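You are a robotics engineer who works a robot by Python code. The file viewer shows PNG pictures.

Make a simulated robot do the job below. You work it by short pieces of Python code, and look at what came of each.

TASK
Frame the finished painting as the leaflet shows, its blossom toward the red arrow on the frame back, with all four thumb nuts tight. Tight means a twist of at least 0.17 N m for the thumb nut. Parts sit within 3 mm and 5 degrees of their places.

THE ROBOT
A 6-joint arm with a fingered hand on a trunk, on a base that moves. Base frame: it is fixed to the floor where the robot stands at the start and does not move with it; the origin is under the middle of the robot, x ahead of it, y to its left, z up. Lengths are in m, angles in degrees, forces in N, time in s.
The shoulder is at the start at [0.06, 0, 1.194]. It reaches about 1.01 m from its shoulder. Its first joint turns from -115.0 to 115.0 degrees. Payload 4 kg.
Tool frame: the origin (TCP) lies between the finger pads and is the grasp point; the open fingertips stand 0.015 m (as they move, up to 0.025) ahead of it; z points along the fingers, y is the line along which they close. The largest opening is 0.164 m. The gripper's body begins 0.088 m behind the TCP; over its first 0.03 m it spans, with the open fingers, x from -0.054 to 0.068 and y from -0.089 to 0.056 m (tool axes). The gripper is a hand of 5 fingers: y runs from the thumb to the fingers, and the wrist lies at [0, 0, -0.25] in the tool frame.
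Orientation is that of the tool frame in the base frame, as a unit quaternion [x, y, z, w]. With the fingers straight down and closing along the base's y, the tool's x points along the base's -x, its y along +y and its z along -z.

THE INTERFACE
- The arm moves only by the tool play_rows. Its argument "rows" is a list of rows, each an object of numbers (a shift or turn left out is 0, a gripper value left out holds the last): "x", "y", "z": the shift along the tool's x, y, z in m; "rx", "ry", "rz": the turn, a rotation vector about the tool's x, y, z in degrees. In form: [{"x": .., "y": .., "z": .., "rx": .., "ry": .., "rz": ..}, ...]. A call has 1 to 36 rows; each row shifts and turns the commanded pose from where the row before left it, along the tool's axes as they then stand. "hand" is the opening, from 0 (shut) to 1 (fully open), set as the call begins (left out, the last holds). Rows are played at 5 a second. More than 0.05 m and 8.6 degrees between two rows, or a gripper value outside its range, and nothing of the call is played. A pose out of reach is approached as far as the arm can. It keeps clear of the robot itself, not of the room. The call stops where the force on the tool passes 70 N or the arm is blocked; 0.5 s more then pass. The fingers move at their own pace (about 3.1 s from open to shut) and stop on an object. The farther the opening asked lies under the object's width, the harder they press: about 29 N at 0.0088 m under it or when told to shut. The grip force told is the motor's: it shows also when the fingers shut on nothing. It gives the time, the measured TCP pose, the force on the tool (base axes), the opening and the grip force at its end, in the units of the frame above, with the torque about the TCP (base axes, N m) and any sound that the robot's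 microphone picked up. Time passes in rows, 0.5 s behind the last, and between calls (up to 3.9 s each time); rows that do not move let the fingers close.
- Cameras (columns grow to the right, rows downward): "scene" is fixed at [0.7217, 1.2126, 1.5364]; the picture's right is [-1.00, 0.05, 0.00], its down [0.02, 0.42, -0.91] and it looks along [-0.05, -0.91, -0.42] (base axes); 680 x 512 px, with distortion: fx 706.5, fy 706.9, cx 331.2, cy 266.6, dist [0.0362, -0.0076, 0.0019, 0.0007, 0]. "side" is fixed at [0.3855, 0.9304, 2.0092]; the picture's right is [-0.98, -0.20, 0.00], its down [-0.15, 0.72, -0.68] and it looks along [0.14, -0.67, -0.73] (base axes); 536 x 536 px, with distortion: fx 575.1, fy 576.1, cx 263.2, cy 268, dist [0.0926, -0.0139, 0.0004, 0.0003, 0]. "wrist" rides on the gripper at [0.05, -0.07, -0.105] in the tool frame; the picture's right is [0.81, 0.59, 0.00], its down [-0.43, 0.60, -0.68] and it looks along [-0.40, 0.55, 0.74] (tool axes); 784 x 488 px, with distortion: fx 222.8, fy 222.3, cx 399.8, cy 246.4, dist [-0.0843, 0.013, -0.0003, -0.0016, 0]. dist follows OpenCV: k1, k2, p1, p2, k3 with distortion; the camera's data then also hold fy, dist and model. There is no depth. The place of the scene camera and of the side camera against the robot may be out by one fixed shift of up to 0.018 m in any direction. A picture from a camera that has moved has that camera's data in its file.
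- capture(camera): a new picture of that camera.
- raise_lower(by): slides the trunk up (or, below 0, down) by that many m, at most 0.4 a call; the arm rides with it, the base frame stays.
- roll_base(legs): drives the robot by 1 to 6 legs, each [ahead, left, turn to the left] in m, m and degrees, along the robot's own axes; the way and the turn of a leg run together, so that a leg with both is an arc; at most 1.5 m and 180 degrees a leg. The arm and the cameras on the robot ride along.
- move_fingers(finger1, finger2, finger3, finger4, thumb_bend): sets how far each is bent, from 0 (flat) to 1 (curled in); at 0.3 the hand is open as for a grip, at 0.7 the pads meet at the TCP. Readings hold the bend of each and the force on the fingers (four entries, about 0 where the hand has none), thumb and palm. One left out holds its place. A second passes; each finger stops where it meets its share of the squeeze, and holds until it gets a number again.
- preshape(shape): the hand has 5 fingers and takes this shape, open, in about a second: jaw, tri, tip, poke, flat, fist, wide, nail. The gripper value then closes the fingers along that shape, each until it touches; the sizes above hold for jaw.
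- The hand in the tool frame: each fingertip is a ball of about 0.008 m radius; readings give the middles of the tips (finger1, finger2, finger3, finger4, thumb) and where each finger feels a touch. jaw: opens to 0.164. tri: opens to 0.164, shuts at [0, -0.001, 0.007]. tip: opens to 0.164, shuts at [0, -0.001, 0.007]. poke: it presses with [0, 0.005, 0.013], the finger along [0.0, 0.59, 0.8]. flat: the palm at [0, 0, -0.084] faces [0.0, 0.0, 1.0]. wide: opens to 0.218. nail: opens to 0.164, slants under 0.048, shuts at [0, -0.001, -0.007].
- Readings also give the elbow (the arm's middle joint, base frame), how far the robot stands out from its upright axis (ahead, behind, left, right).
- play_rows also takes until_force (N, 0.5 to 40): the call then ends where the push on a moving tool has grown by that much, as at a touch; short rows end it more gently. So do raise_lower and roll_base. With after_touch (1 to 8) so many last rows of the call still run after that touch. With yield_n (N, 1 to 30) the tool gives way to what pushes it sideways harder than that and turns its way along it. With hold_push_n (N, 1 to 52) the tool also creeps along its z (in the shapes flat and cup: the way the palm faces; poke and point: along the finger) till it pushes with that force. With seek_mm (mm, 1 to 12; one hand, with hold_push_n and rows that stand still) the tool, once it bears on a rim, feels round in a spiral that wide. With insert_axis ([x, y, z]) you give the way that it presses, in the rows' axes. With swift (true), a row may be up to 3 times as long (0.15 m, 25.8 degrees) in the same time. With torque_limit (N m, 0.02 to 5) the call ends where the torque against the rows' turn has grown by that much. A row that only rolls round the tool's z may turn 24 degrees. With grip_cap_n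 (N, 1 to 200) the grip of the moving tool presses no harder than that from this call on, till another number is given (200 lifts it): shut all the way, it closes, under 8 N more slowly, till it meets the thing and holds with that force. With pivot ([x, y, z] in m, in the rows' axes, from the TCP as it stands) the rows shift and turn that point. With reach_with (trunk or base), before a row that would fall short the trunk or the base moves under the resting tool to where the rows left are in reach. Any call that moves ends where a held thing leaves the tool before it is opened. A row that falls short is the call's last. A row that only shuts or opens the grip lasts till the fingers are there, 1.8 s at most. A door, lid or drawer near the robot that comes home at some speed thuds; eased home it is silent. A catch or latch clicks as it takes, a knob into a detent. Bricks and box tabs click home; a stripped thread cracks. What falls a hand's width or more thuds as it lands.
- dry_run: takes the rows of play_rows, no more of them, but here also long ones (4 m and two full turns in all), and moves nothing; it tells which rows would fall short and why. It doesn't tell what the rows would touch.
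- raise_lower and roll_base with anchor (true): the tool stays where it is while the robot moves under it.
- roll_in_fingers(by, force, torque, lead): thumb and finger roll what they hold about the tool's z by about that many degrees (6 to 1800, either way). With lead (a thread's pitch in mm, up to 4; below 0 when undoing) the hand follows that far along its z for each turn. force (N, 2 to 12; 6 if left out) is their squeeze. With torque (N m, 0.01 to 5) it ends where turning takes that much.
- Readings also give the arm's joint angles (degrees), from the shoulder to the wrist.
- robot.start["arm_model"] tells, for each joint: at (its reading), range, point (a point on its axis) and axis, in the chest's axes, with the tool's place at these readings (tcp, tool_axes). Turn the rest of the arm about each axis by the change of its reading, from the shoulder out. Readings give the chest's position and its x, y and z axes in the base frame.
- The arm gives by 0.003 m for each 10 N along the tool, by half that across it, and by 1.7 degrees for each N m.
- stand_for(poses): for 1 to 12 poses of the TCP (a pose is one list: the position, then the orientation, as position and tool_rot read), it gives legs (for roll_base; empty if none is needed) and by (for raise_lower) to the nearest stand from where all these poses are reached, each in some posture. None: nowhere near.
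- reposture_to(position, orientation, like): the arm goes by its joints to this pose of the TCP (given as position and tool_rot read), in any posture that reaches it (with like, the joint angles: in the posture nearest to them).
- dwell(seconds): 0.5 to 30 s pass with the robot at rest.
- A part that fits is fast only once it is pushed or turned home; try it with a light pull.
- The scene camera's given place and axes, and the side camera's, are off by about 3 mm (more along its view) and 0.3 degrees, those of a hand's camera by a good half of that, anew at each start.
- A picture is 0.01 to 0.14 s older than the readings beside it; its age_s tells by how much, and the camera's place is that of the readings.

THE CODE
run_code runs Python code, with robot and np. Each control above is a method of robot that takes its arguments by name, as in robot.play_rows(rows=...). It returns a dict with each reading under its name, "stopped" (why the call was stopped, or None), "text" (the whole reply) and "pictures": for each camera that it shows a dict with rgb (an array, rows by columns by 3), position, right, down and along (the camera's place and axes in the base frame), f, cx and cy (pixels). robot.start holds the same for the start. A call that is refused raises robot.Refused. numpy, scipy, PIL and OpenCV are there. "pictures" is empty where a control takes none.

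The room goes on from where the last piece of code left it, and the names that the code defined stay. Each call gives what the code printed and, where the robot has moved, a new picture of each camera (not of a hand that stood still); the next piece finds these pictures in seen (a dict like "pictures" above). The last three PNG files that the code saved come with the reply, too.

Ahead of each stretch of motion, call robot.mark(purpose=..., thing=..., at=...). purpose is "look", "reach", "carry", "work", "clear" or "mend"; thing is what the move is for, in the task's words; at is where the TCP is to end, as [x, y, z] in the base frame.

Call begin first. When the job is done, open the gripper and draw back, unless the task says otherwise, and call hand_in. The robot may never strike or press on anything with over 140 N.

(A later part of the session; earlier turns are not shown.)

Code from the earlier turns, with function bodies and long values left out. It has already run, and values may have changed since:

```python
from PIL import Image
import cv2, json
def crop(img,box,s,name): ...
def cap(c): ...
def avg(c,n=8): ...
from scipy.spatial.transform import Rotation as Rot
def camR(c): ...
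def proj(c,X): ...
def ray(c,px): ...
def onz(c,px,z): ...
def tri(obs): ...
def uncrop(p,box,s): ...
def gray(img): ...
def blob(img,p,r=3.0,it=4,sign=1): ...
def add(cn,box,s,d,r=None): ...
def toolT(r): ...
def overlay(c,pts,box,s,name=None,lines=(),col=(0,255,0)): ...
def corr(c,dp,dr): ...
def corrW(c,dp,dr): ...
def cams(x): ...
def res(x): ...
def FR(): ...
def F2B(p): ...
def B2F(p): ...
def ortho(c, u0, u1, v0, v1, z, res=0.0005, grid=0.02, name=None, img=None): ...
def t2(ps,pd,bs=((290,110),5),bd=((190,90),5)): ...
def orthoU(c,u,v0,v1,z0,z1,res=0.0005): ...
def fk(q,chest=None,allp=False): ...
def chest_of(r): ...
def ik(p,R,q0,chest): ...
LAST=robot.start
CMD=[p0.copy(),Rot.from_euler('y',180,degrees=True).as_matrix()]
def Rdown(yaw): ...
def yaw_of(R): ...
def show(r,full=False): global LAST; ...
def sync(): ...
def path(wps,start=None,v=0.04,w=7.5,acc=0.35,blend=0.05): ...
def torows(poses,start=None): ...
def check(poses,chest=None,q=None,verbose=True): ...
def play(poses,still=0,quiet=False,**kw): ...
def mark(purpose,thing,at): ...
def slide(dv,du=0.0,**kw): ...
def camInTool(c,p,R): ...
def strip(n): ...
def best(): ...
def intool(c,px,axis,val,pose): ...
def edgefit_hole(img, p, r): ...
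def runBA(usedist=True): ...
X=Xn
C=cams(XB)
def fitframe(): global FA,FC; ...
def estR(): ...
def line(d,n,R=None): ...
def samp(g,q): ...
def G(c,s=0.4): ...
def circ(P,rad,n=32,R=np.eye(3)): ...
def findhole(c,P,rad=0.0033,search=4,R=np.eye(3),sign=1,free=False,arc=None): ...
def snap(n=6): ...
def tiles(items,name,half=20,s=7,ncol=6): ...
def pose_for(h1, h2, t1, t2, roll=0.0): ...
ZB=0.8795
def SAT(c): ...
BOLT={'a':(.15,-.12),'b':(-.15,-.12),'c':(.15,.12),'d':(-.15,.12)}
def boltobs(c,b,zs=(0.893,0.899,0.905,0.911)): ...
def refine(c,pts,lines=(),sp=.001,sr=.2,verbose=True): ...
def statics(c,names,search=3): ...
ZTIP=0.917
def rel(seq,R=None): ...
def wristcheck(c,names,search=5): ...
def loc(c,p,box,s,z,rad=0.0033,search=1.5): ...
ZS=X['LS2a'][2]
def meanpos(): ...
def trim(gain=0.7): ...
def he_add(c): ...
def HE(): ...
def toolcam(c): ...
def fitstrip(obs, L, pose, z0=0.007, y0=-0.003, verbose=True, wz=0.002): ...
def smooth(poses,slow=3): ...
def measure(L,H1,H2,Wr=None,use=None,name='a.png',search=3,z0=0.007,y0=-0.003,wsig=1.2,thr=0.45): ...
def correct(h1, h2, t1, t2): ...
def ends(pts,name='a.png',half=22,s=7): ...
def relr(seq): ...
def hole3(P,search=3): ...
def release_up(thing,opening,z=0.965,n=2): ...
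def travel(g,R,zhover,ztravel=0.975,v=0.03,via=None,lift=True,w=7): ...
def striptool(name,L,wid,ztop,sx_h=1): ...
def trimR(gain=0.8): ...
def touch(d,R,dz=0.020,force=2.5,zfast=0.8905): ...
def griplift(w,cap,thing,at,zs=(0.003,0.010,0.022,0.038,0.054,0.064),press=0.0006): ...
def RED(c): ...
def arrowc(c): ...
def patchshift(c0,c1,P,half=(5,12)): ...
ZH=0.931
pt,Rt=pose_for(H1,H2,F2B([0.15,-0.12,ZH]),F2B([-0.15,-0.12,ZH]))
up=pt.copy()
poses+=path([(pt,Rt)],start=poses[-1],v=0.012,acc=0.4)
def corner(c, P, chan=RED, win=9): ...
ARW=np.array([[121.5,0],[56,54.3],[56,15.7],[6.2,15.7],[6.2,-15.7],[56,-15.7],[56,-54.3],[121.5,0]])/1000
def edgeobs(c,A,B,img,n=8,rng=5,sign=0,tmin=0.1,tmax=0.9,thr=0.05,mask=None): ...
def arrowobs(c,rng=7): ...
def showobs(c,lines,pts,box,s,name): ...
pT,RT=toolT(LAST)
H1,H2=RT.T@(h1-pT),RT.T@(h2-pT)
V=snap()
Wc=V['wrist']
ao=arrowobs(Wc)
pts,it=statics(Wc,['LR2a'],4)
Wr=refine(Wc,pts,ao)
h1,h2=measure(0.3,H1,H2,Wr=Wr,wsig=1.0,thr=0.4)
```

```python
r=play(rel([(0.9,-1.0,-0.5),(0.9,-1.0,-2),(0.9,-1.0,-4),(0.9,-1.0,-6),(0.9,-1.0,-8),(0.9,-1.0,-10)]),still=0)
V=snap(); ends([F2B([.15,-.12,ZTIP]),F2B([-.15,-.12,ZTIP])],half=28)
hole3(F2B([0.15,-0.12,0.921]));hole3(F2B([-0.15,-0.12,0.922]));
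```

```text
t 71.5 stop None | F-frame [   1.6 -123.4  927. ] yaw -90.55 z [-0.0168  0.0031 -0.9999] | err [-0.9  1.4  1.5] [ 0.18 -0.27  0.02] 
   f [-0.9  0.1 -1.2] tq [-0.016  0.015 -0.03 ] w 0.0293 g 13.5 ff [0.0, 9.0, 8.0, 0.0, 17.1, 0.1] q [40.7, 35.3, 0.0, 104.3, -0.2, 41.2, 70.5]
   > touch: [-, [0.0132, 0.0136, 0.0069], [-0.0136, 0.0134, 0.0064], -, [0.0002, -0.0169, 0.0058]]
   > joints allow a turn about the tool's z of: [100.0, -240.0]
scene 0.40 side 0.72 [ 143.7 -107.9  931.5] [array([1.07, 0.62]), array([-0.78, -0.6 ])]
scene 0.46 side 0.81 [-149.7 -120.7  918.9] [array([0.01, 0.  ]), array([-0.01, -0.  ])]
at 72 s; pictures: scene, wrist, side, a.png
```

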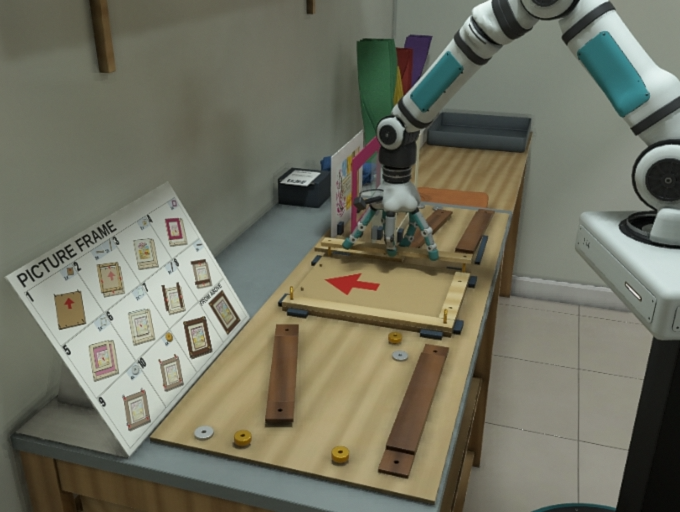

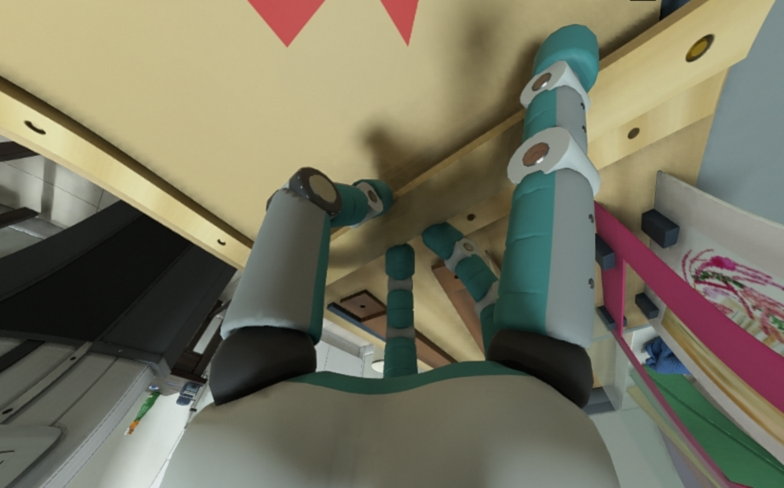

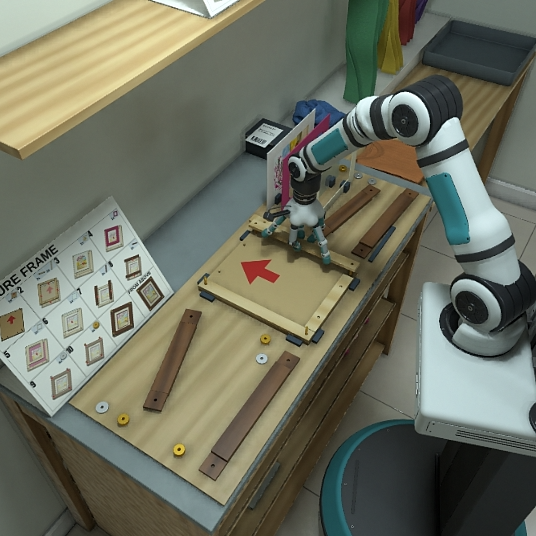

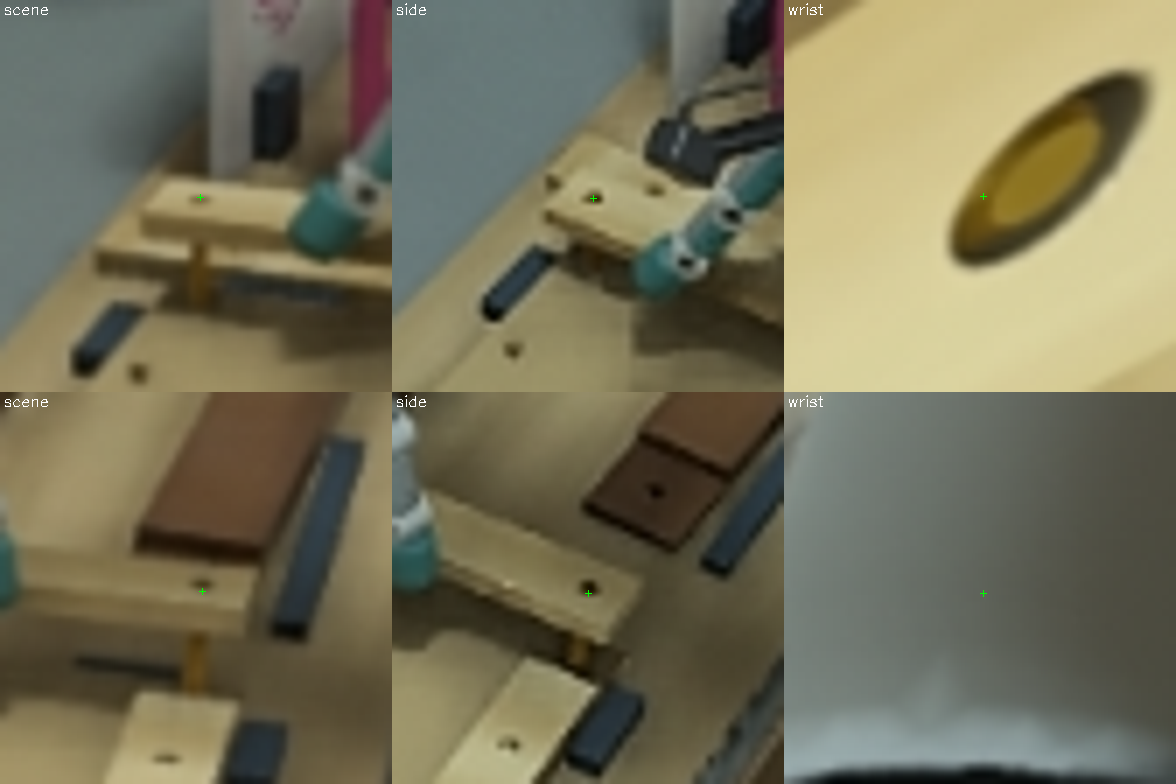

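```python
r=play(relr([(0,0,-z,0,-0.3*min(1,z/8),0) for z in (3,8,13,18,23,27,30,32.5)]),until_force=12)
V=snap(); ends([F2B([.15,-.12,0.9]),F2B([-.15,-.12,0.9])],half=28)
```

```text
t 73.3 stop None | F-frame [   2.1 -124.4  895.6] yaw -90.55 z [-0.0148  0.0034 -0.9999] | err [-0.4  0.4  2.6] [ 0.2  -0.08  0.02] 
   f [-0.5  2.2  7.8] tq [0.104 0.007 0.06 ] w 0.0298 g 14.7 ff [0.1, 9.6, 7.9, 0.0, 23.4, 0.0] q [40.8, 38.9, 0.0, 103.6, -0.1, 38.3, 70.4]
   > touch: [-, [0.0133, 0.0118, 0.006], [-0.0135, 0.0128, 0.0061], -, [0.0013, -0.0186, 0.0082]]
   > joints allow a turn about the tool's z of: [100.0, -240.0]
at 73 s; pictures: scene, wrist, side, a.png
```

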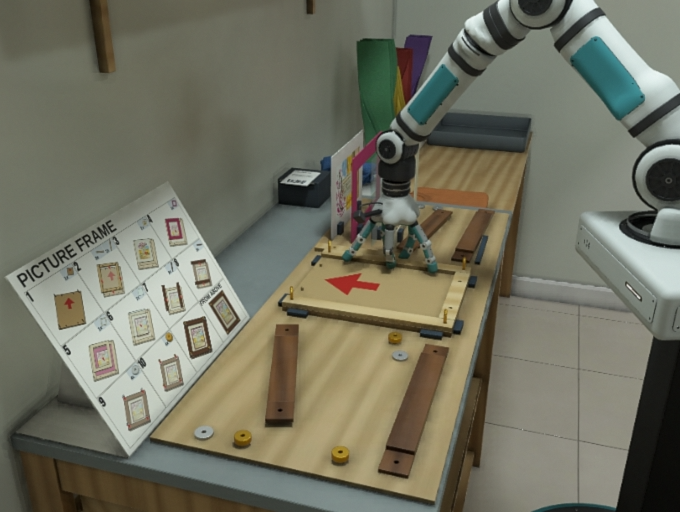

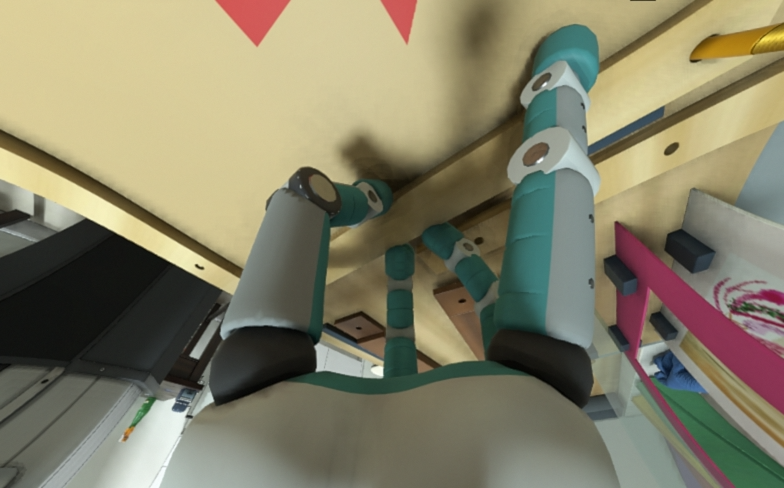

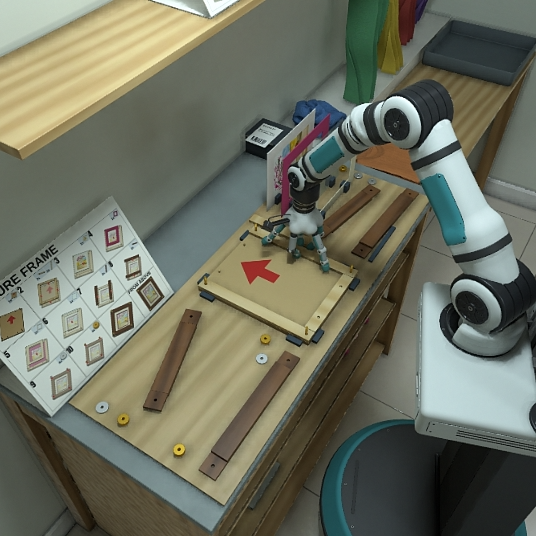

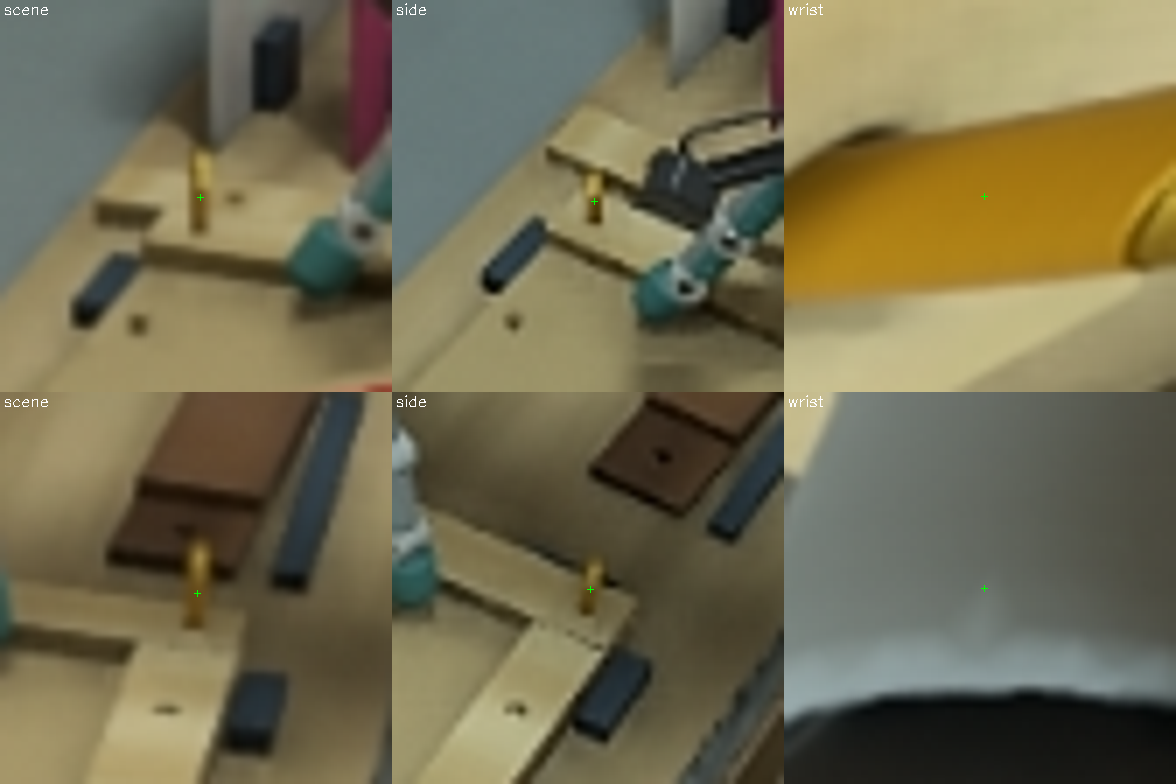

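```python
def lean(R,ru=0,rv=0): return Rot.from_rotvec(FR()@np.radians([ru,rv,0.])).as_matrix()@R
c,ang=strip('SS2'); print(c,ang)
Rp=lean(Rdown(-90),ru=5); print(FR().T@Rp[:,2])
tipc=np.array([0,0.047,0.007])
tgt=F2B([c[0],c[1],ZS+0.0085+0.006])-Rp@tipc; print(B2F(tgt))
mark('reach','short spacer strip',tgt-[0,0,0.006])
p=CMD[0].copy(); p[2]=0.8945
up=p+[0,0,0.022]; top=tgt.copy(); top[2]=up[2]
ps=[(p,CMD[1])]+path([(up,CMD[1]),(top,Rp)],start=(p,CMD[1]),v=0.02,acc=0.3,blend=0.015)
ps+=path([(tgt,Rp)],start=ps[-1],v=0.008); check(ps)
play(ps,hand=0.10/0.164); print(LAST['fingertips']); trim()
V=snap(); crop(V['side']['rgb'],(230,150,370,290),7,'a.png')
```

```text
[ 0.0953 -0.1737  0.877 ] 179.85164803187942
[ 0.      0.0872 -0.9962]
[ 0.0953 -0.1275  0.9025]
ik: maxerr 0.000 min [40. 37.  0. 82. -0. 38. 67.] max [ 41.  50.   0. 104.   6.  51.  71.] step [0. 2. 0. 5. 2. 2. 1.] n 13
t 76.2 stop None | F-frame [  93.9 -127.6  901.5] yaw -90.23 z [ 0.0011  0.0835 -0.9965] | err [-1.4 -0.2 -1. ] [-0.21 -0.04 -0.24] 
   f [ 0.5  0.4 -0.6] tq [ 0.028  0.011 -0.01 ] w 0.099 g 0.1 ff [0.1, 0.1, 0.0, 0.0, 0.0, 0.0] q [40.0, 49.2, 0.0, 82.8, 6.1, 49.7, 66.7]
   > joints allow a turn about the tool's z of: [100.0, -240.0]
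[[0.1111, -0.0362, -0.0101], [0.0346, 0.0465, 0.0072], [-0.0337, 0.0461, 0.0064], [-0.1118, -0.0356, -0.0101], [0.0001, -0.0587, 0.0059]]
at 76 s; pictures: scene, wrist, side, a.png
```

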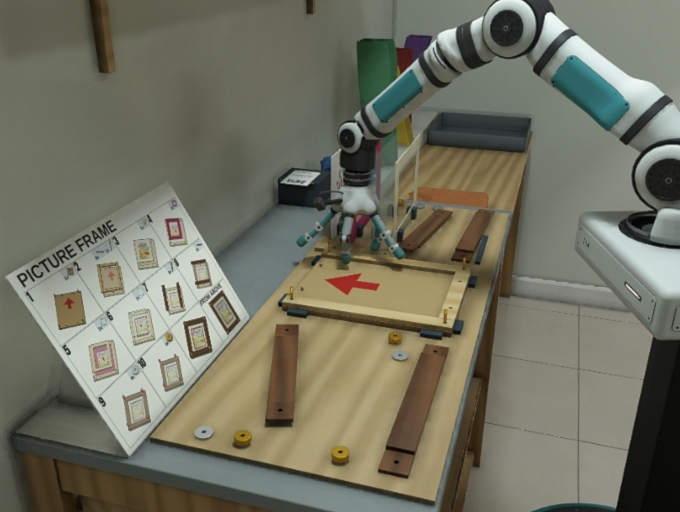

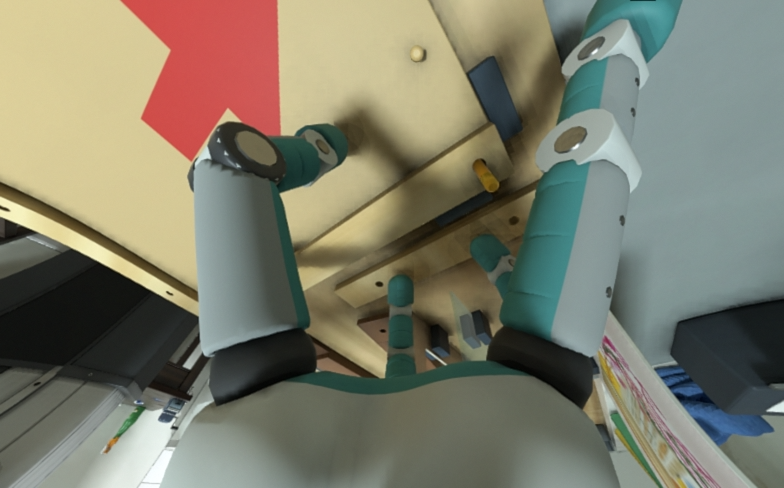

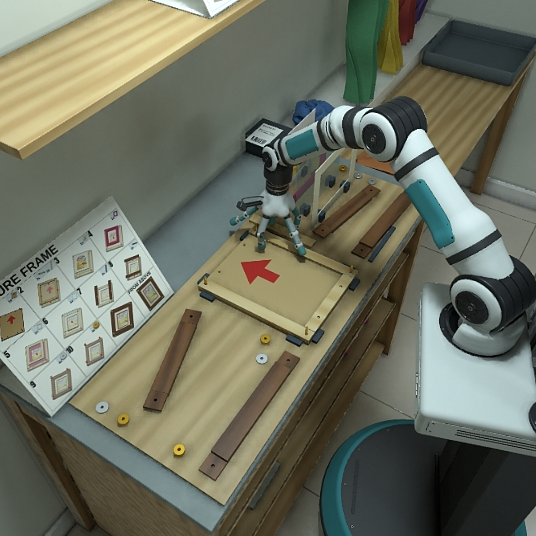

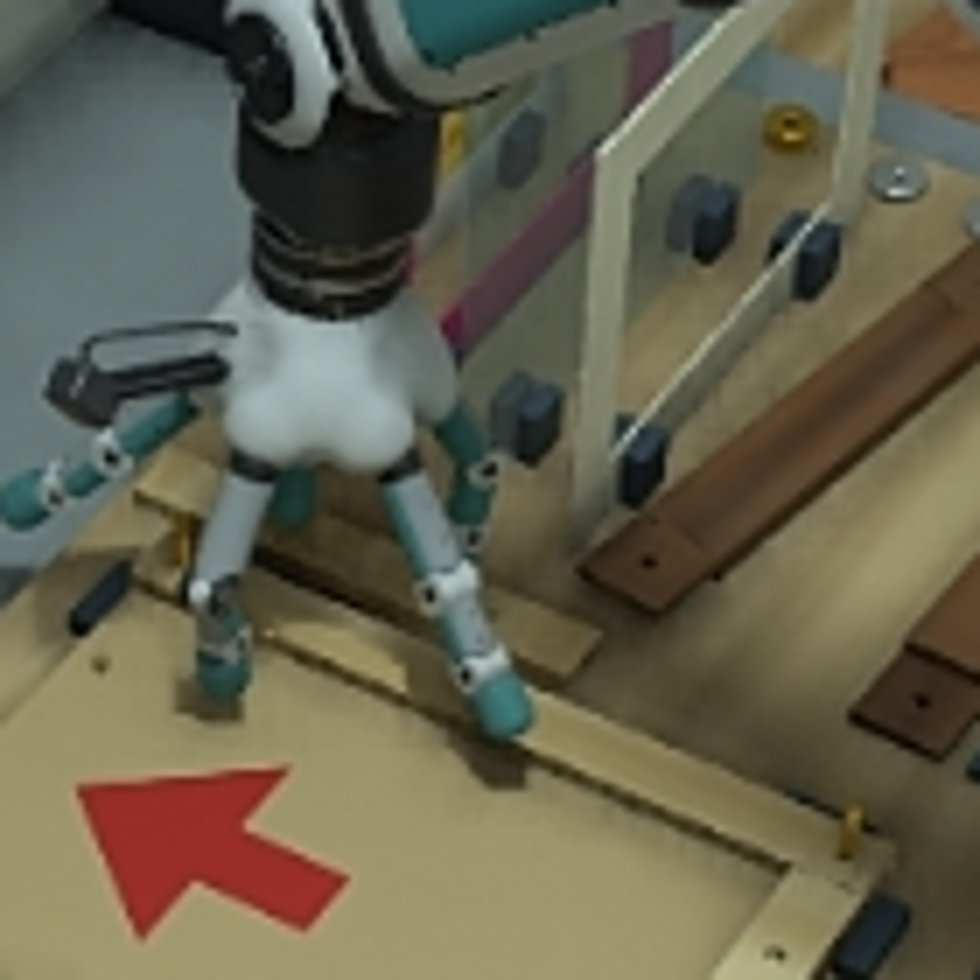

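```python
r=play(rel([(0,0,-z) for z in (2,4,6,8,10)]),until_force=3)
print(r['stopped'] is not None, r['finger forces'])
if r['stopped']:
    CMD[1]=Rp.copy()
    end=CMD[0]+FR()@np.array([-0.153,-0.0065,0]); mark('work','short spacer strip',end)
    ps=path([(end,Rp)],v=0.012,acc=0.25)
    r=play([tuple(CMD)]+ps,hold_push_n=3); sync(); CMD[1]=Rp.copy()
    V=snap(); crop(V['side']['rgb'],(270,170,410,310),7,'a.png')
```

```text
t 77.5 stop stopped in row 4: the force on the tool changed by as much as was asked; the commanded pose now lies on the row's line, as far along as the tool got | F-frame [  93.9 -127.8  898.7] yaw -90.10 z [ 0.001   0.0834 -0.9965] | err [-0.3  0.1  6.6] [-0.21 -0.05 -0.1 ] 
   f [-0.6 -0.2  0.9] tq [-0.013  0.006 -0.02 ] w 0.0996 g 0.0 ff [0.0, 0.4, 0.2, 0.0, 0.0, 0.0] q [39.9, 49.6, 0.0, 82.8, 6.0, 49.3, 66.7]
   > touch: [-, [0.0312, 0.0511, 0.0164], -, -, -]
   > joints allow a turn about the tool's z of: [100.0, -240.0]
   > stopped in row 4: the force on the tool changed by as much as was asked; the commanded pose now lies on the row's line, as far along as the tool got
True [0.0, 0.4, 0.2, 0.0, 0.0, 0.0]
t 81.4 stop None | F-frame [ -59.1 -133.5  895.4] yaw -90.23 z [ 0.0008  0.0855 -0.9963] | err [-0.   0.9 -3.3] [-0.1  -0.02 -0.24] 
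   f [ 0.1 -0.1  0. ] tq [-0.002 -0.022 -0.02 ] w 0.0999 g 0.2 ff [0.0, 0.1, 0.0, 0.1, 0.0, 0.1] q [46.7, 33.8, 0.0, 113.4, 7.7, 35.1, 57.6]
   > joints allow a turn about the tool's z of: [110.0, -230.0]
at 81 s; pictures: scene, wrist, side, a.png
```

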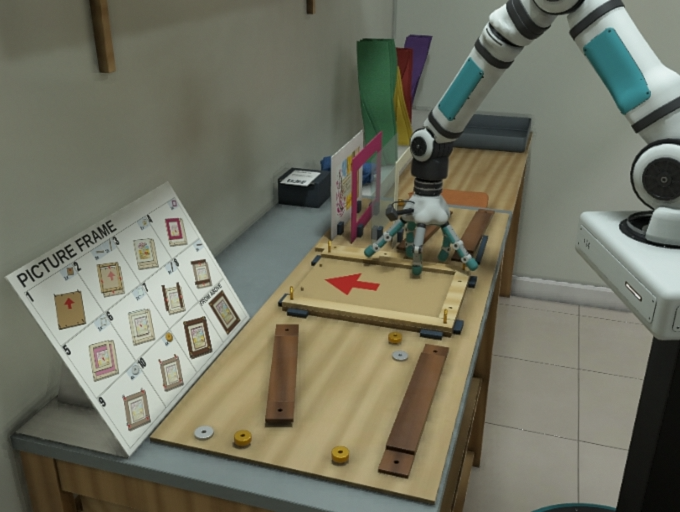

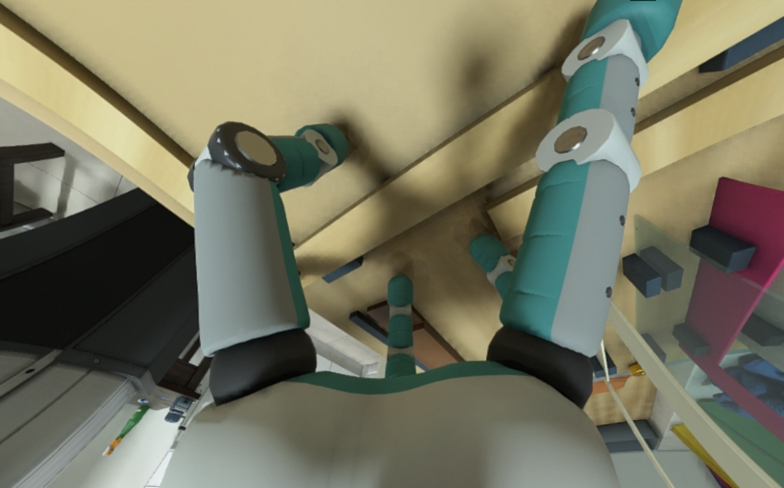

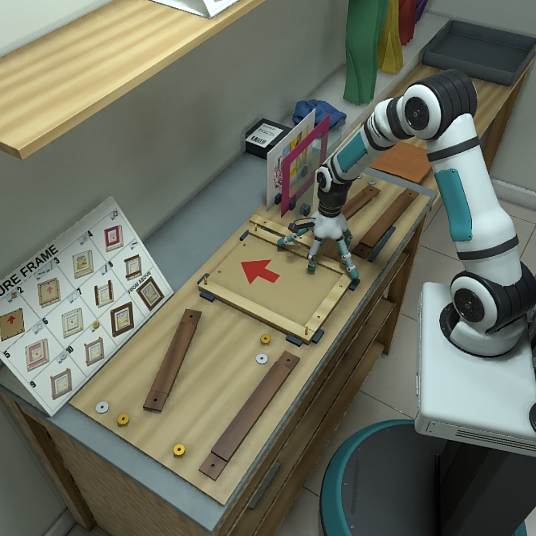

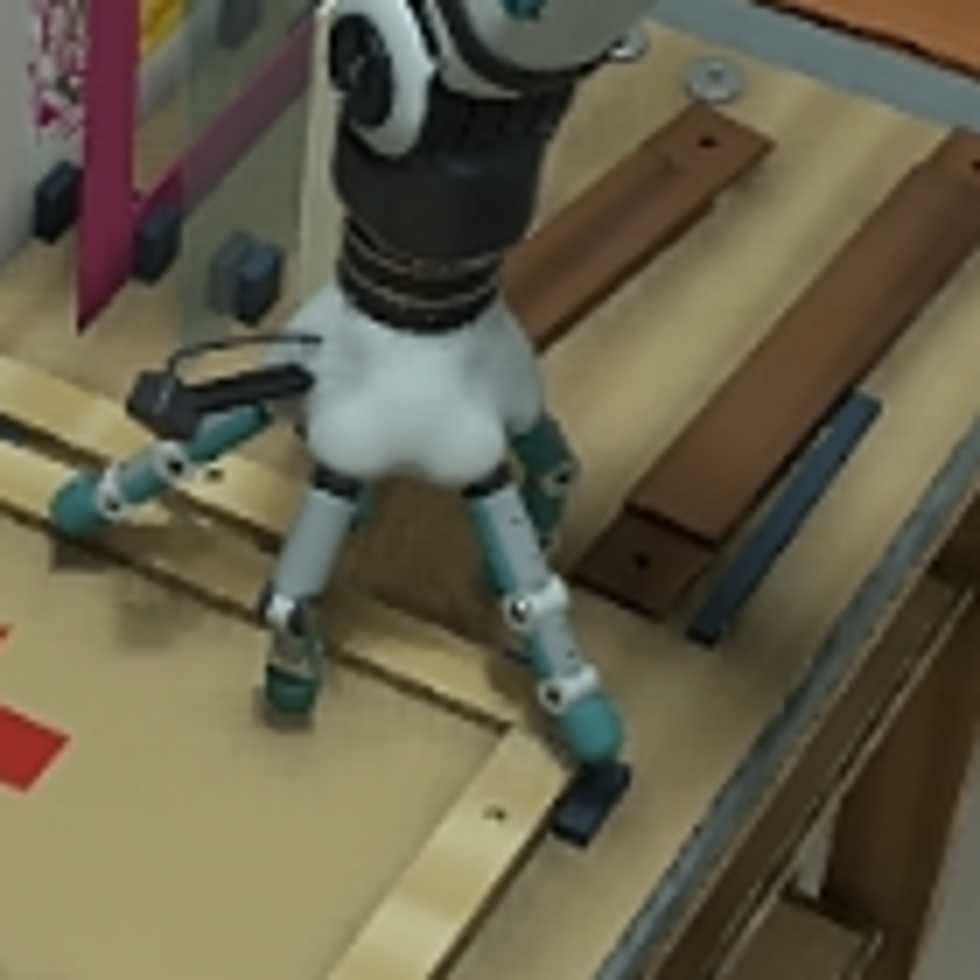

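```python
q,s_,_=findhole(V['side'],X['SS2b'],search=3); hb=onz(V['side'],q,ZS); print(B2F(hb),s_)
q,s_,_=findhole(V['side'],X['SS2a'],search=3); ha=onz(V['side'],q,ZS); print(B2F(ha),s_)
Rp=lean(Rdown(-90),ru=8)
tip2=np.array([0.0343,0.0465,0.0068])
tgt=hb+[0,0,0.0085+0.006]-Rp@tip2; print(B2F(tgt))
mark('mend','short spacer strip',tgt-[0,0,0.004])
up=CMD[0].copy(); up[2]=tgt[2]+0.002
ps=path([(up,Rp),(tgt,Rp)],v=0.012,acc=0.35,blend=0.005); check(ps)
play(ps); trim()
V=snap(); he_add(V['wrist']); Tc=toolcam(V['wrist'])
pT,RT=meanpos(),estR(); hT=RT.T@(hb-pT)
q,s_,_=findhole(Tc,hT,search=8); 
o=pT+RT@Tc['position']; d=RT@ray(Tc,q); hw=o+d*(ZS-o[2])/d[2]
print('hole by wrist',B2F(hw),s_,'tip',B2F(pT+RT@tip2),LAST['fingertips'][1])
overlay(Tc,[hT,tip2,RT.T@(hw-pT)],(380,150,620,350),5,'a.png');
```

```text
[ 0.0335 -0.174   0.8769] 0.6519120335578918
[ 0.154  -0.1742  0.8769] 0.6821943521499634
[-0.0008 -0.1289  0.9046]
ik: maxerr 0.000 min [ 45.  34.   0. 102.   9.  36.  53.] max [ 48.  39.   0. 113.  11.  43.  58.] step [1. 1. 0. 2. 2. 2. 2.] n 8
t 83.5 stop None | F-frame [  -0.8 -129.   905.8] yaw -90.12 z [ 0.0048  0.1408 -0.99  ] | err [-0.  -0.1  1.2] [ 0.09 -0.26 -0.16] 
   f [-0.  -0.5  0.1] tq [-0.022  0.002  0.03 ] w 0.1 g 0.0 ff [0.1, 0.1, 0.0, 0.0, 0.0, 0.0] q [44.8, 38.7, 0.0, 102.3, 10.8, 42.5, 57.6]
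   > joints allow a turn about the tool's z of: [110.0, -230.0]
hole by wrist [ 0.0342 -0.1748  0.8769] 0.3517991900444031 tip [ 0.0333 -0.1745  0.8928] [0.0338, 0.0465, 0.0073]
at 83 s; pictures: scene, wrist, side, a.png
```

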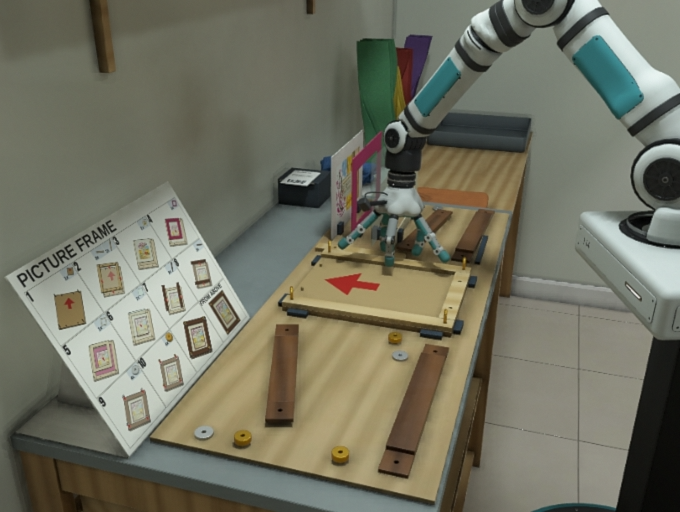

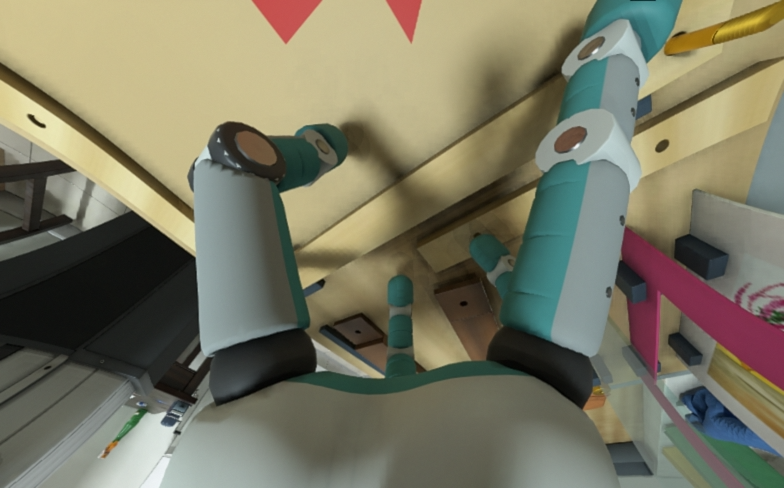

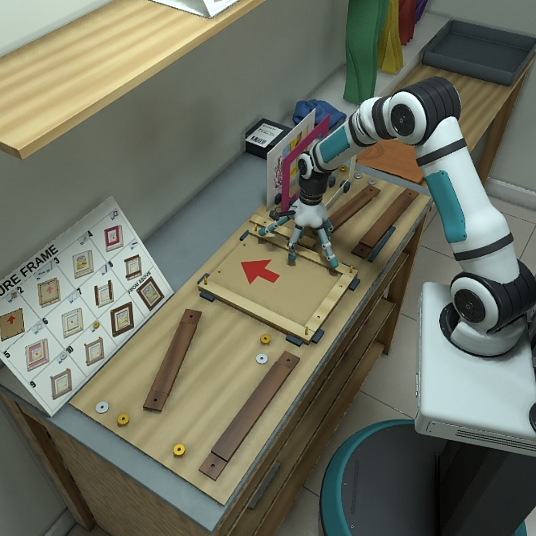

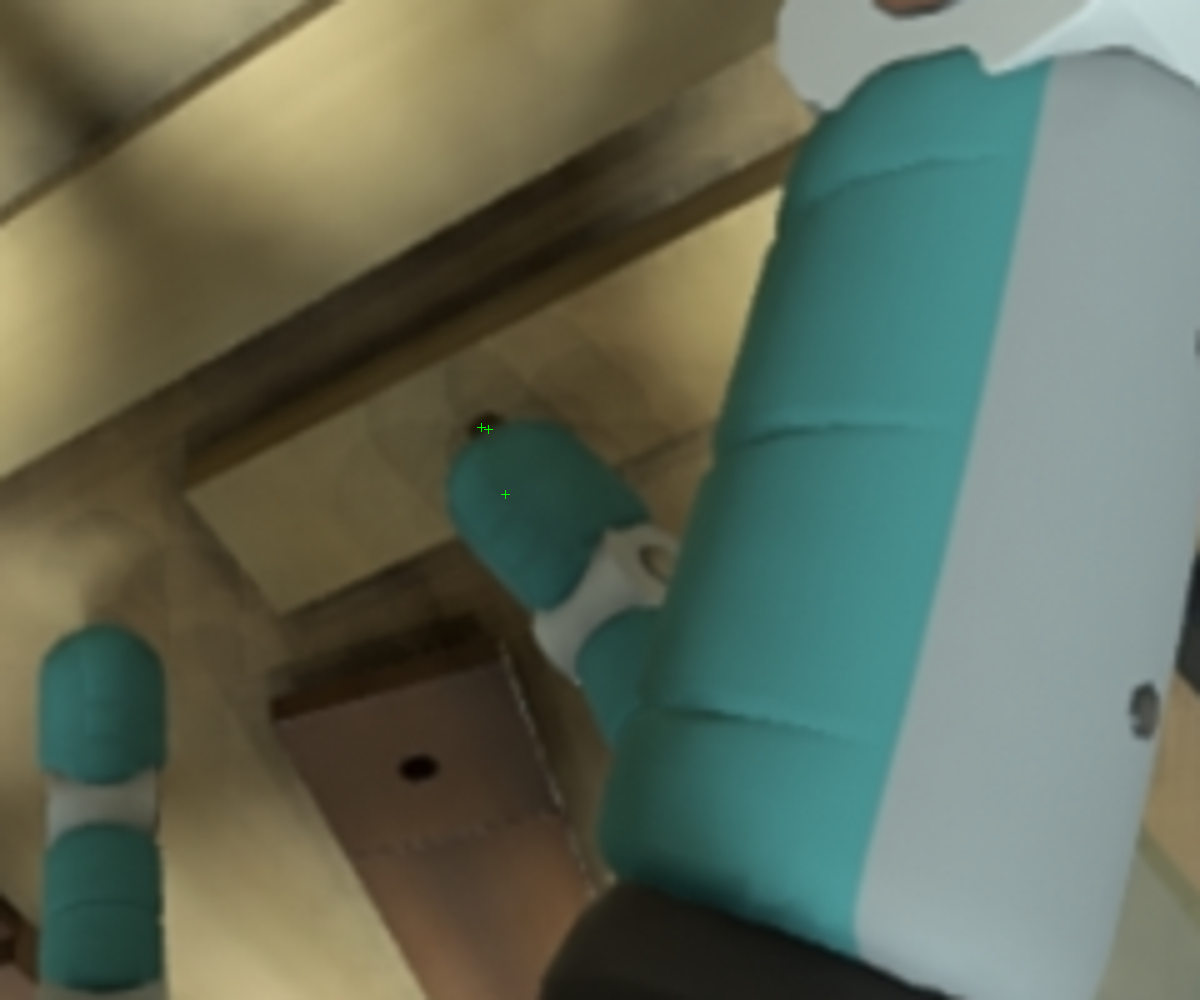

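```python
r=play(rel([(4.5,4.2,-1.5),(4.5,4.2,-4),(4.5,4.2,-6),(4.5,4.2,-8),(4.5,4.2,-10),(4.5,4.2,-11)]),until_force=3)
if r['stopped']:
    CMD[1]=Rp.copy(); start_drag=CMD[0].copy()
    end=CMD[0]+FR()@np.array([-0.02,0,0]); mark('work','short spacer strip',CMD[0]+FR()@np.array([-0.148,-0.006,0]))
    r=play([tuple(CMD)]+path([(end,Rp)],v=0.005,acc=0.5),hold_push_n=3); sync(); CMD[1]=Rp.copy()
    V=snap(); q,s_,_=findhole(V['side'],F2B([0.146,-0.174,ZS]),search=5); print(B2F(onz(V['side'],q,ZS)),s_)
    crop(V['wrist']['rgb'],(380,100,784,350),3,'a.png')
```

```text
t 85.0 stop stopped in row 5: the force on the tool changed by as much as was asked; the commanded pose now lies on the row's line, as far along as the tool got | F-frame [   4.1 -123.9  900.6] yaw -90.01 z [ 0.0054  0.1369 -0.9906] | err [0.5 1.1 6.1] [-0.13 -0.3  -0.05] 
   f [-0.3  0.7  0.3] tq [0.008 0.035 0.02 ] w 0.1001 g 0.1 ff [0.0, 0.5, 0.0, 0.0, 0.0, 0.1] q [44.1, 39.6, 0.0, 101.7, 10.9, 42.0, 58.2]
   > touch: [-, [0.0323, 0.0498, 0.0156], -, -, -]
   > joints allow a turn about the tool's z of: [110.0, -230.0]
   > stopped in row 5: the force on the tool changed by as much as was asked; the commanded pose now lies on the row's line, as far along as the tool got
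t 86.7 stop None | F-frame [ -15.8 -125.2  899.1] yaw -89.86 z [ 0.0079  0.1333 -0.991 ] | err [ 0.  -1.3 -1.5] [-0.34 -0.47  0.07] 
   f [0.2 0.2 2.2] tq [-0.114 -0.15   0.05 ] w 0.1003 g 0.0 ff [0.0, 2.9, 0.0, 0.1, 0.0, 0.1] q [45.1, 37.7, 0.0, 105.5, 11.3, 40.1, 56.7]
   > touch: [-, [0.0381, 0.0468, 0.0167], -, -, -]
   > joints allow a turn about the tool's z of: [110.0, -230.0]
[ 0.1394 -0.1727  0.8769] 0.7728264331817627
at 87 s; pictures: scene, wrist, side, a.png
```

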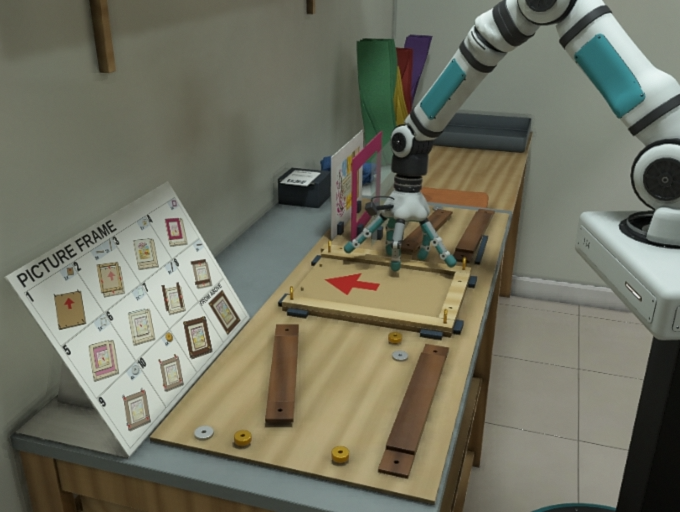

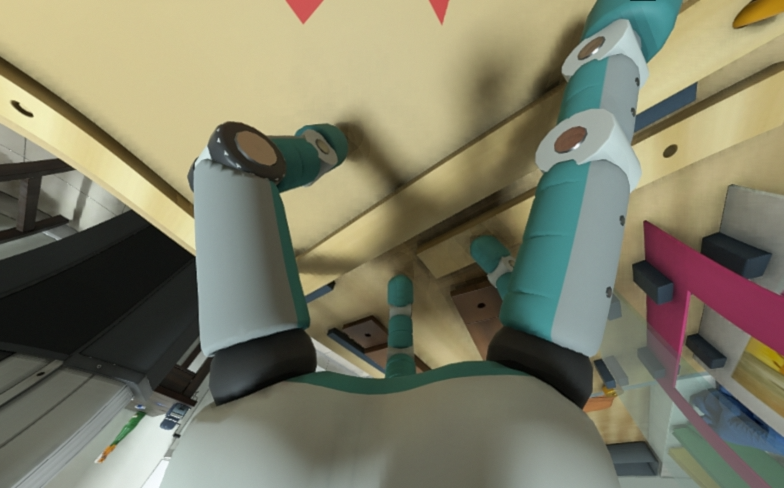

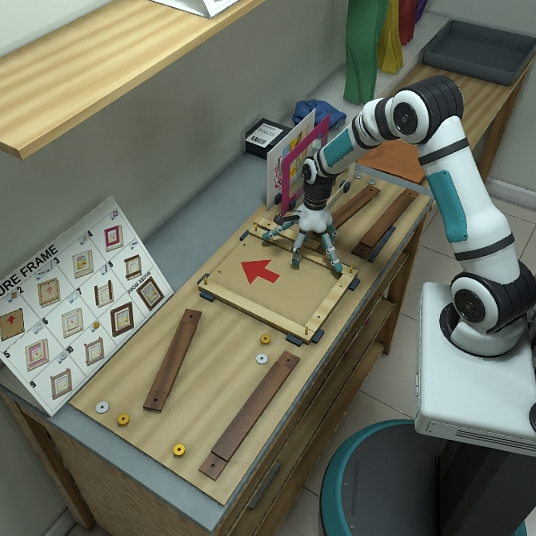

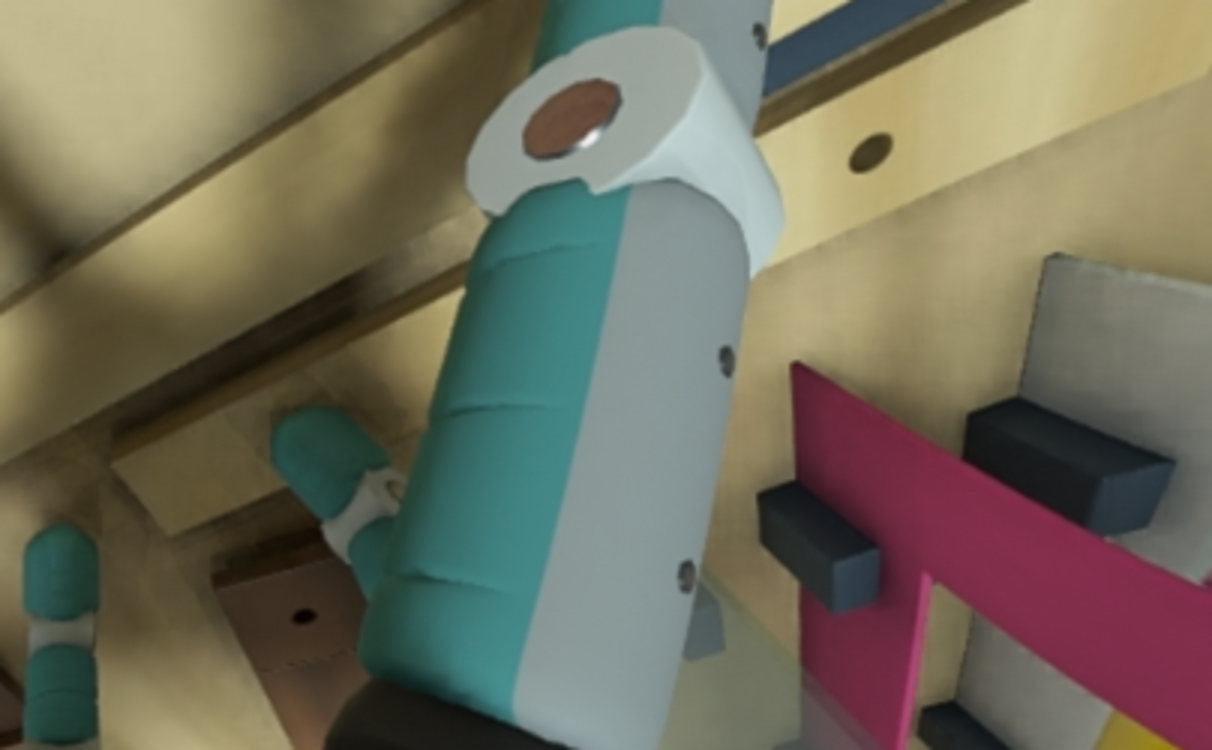

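```python
p=CMD[0].copy()
ps=path([(p+FR()@np.array([-0.04,-0.007,0]),Rp),(p+FR()@np.array([-0.131,-0.007,0]),Rp)],v=0.008,acc=0.5,blend=0.01)
r=play(ps,hold_push_n=3); sync(); CMD[1]=Rp.copy()
V=snap(); he_add(V['wrist'])
crop(V['wrist']['rgb'],(280,50,784,380),3,'a.png'); crop(V['side']['rgb'],(270,170,410,310),7,'b.png')
```

```text
t 90.8 stop None | F-frame [-145.4 -132.2  899.4] yaw -89.86 z [ 0.0079  0.1333 -0.991 ] | err [1.5 0.  0.3] [-0.34 -0.47  0.07] 
   f [1.  0.5 2.6] tq [-0.079 -0.158  0.05 ] w 0.1001 g 0.0 ff [0.0, 3.5, 0.1, 0.0, 0.1, 0.0] q [53.5, 26.5, 0.0, 126.9, 13.2, 31.0, 45.5]
   > touch: [-, [0.0379, 0.0452, 0.016], -, -, -]
   > joints allow a turn about the tool's z of: [120.0, -210.0]
at 91 s; pictures: scene, wrist, side, a.png, b.png
```

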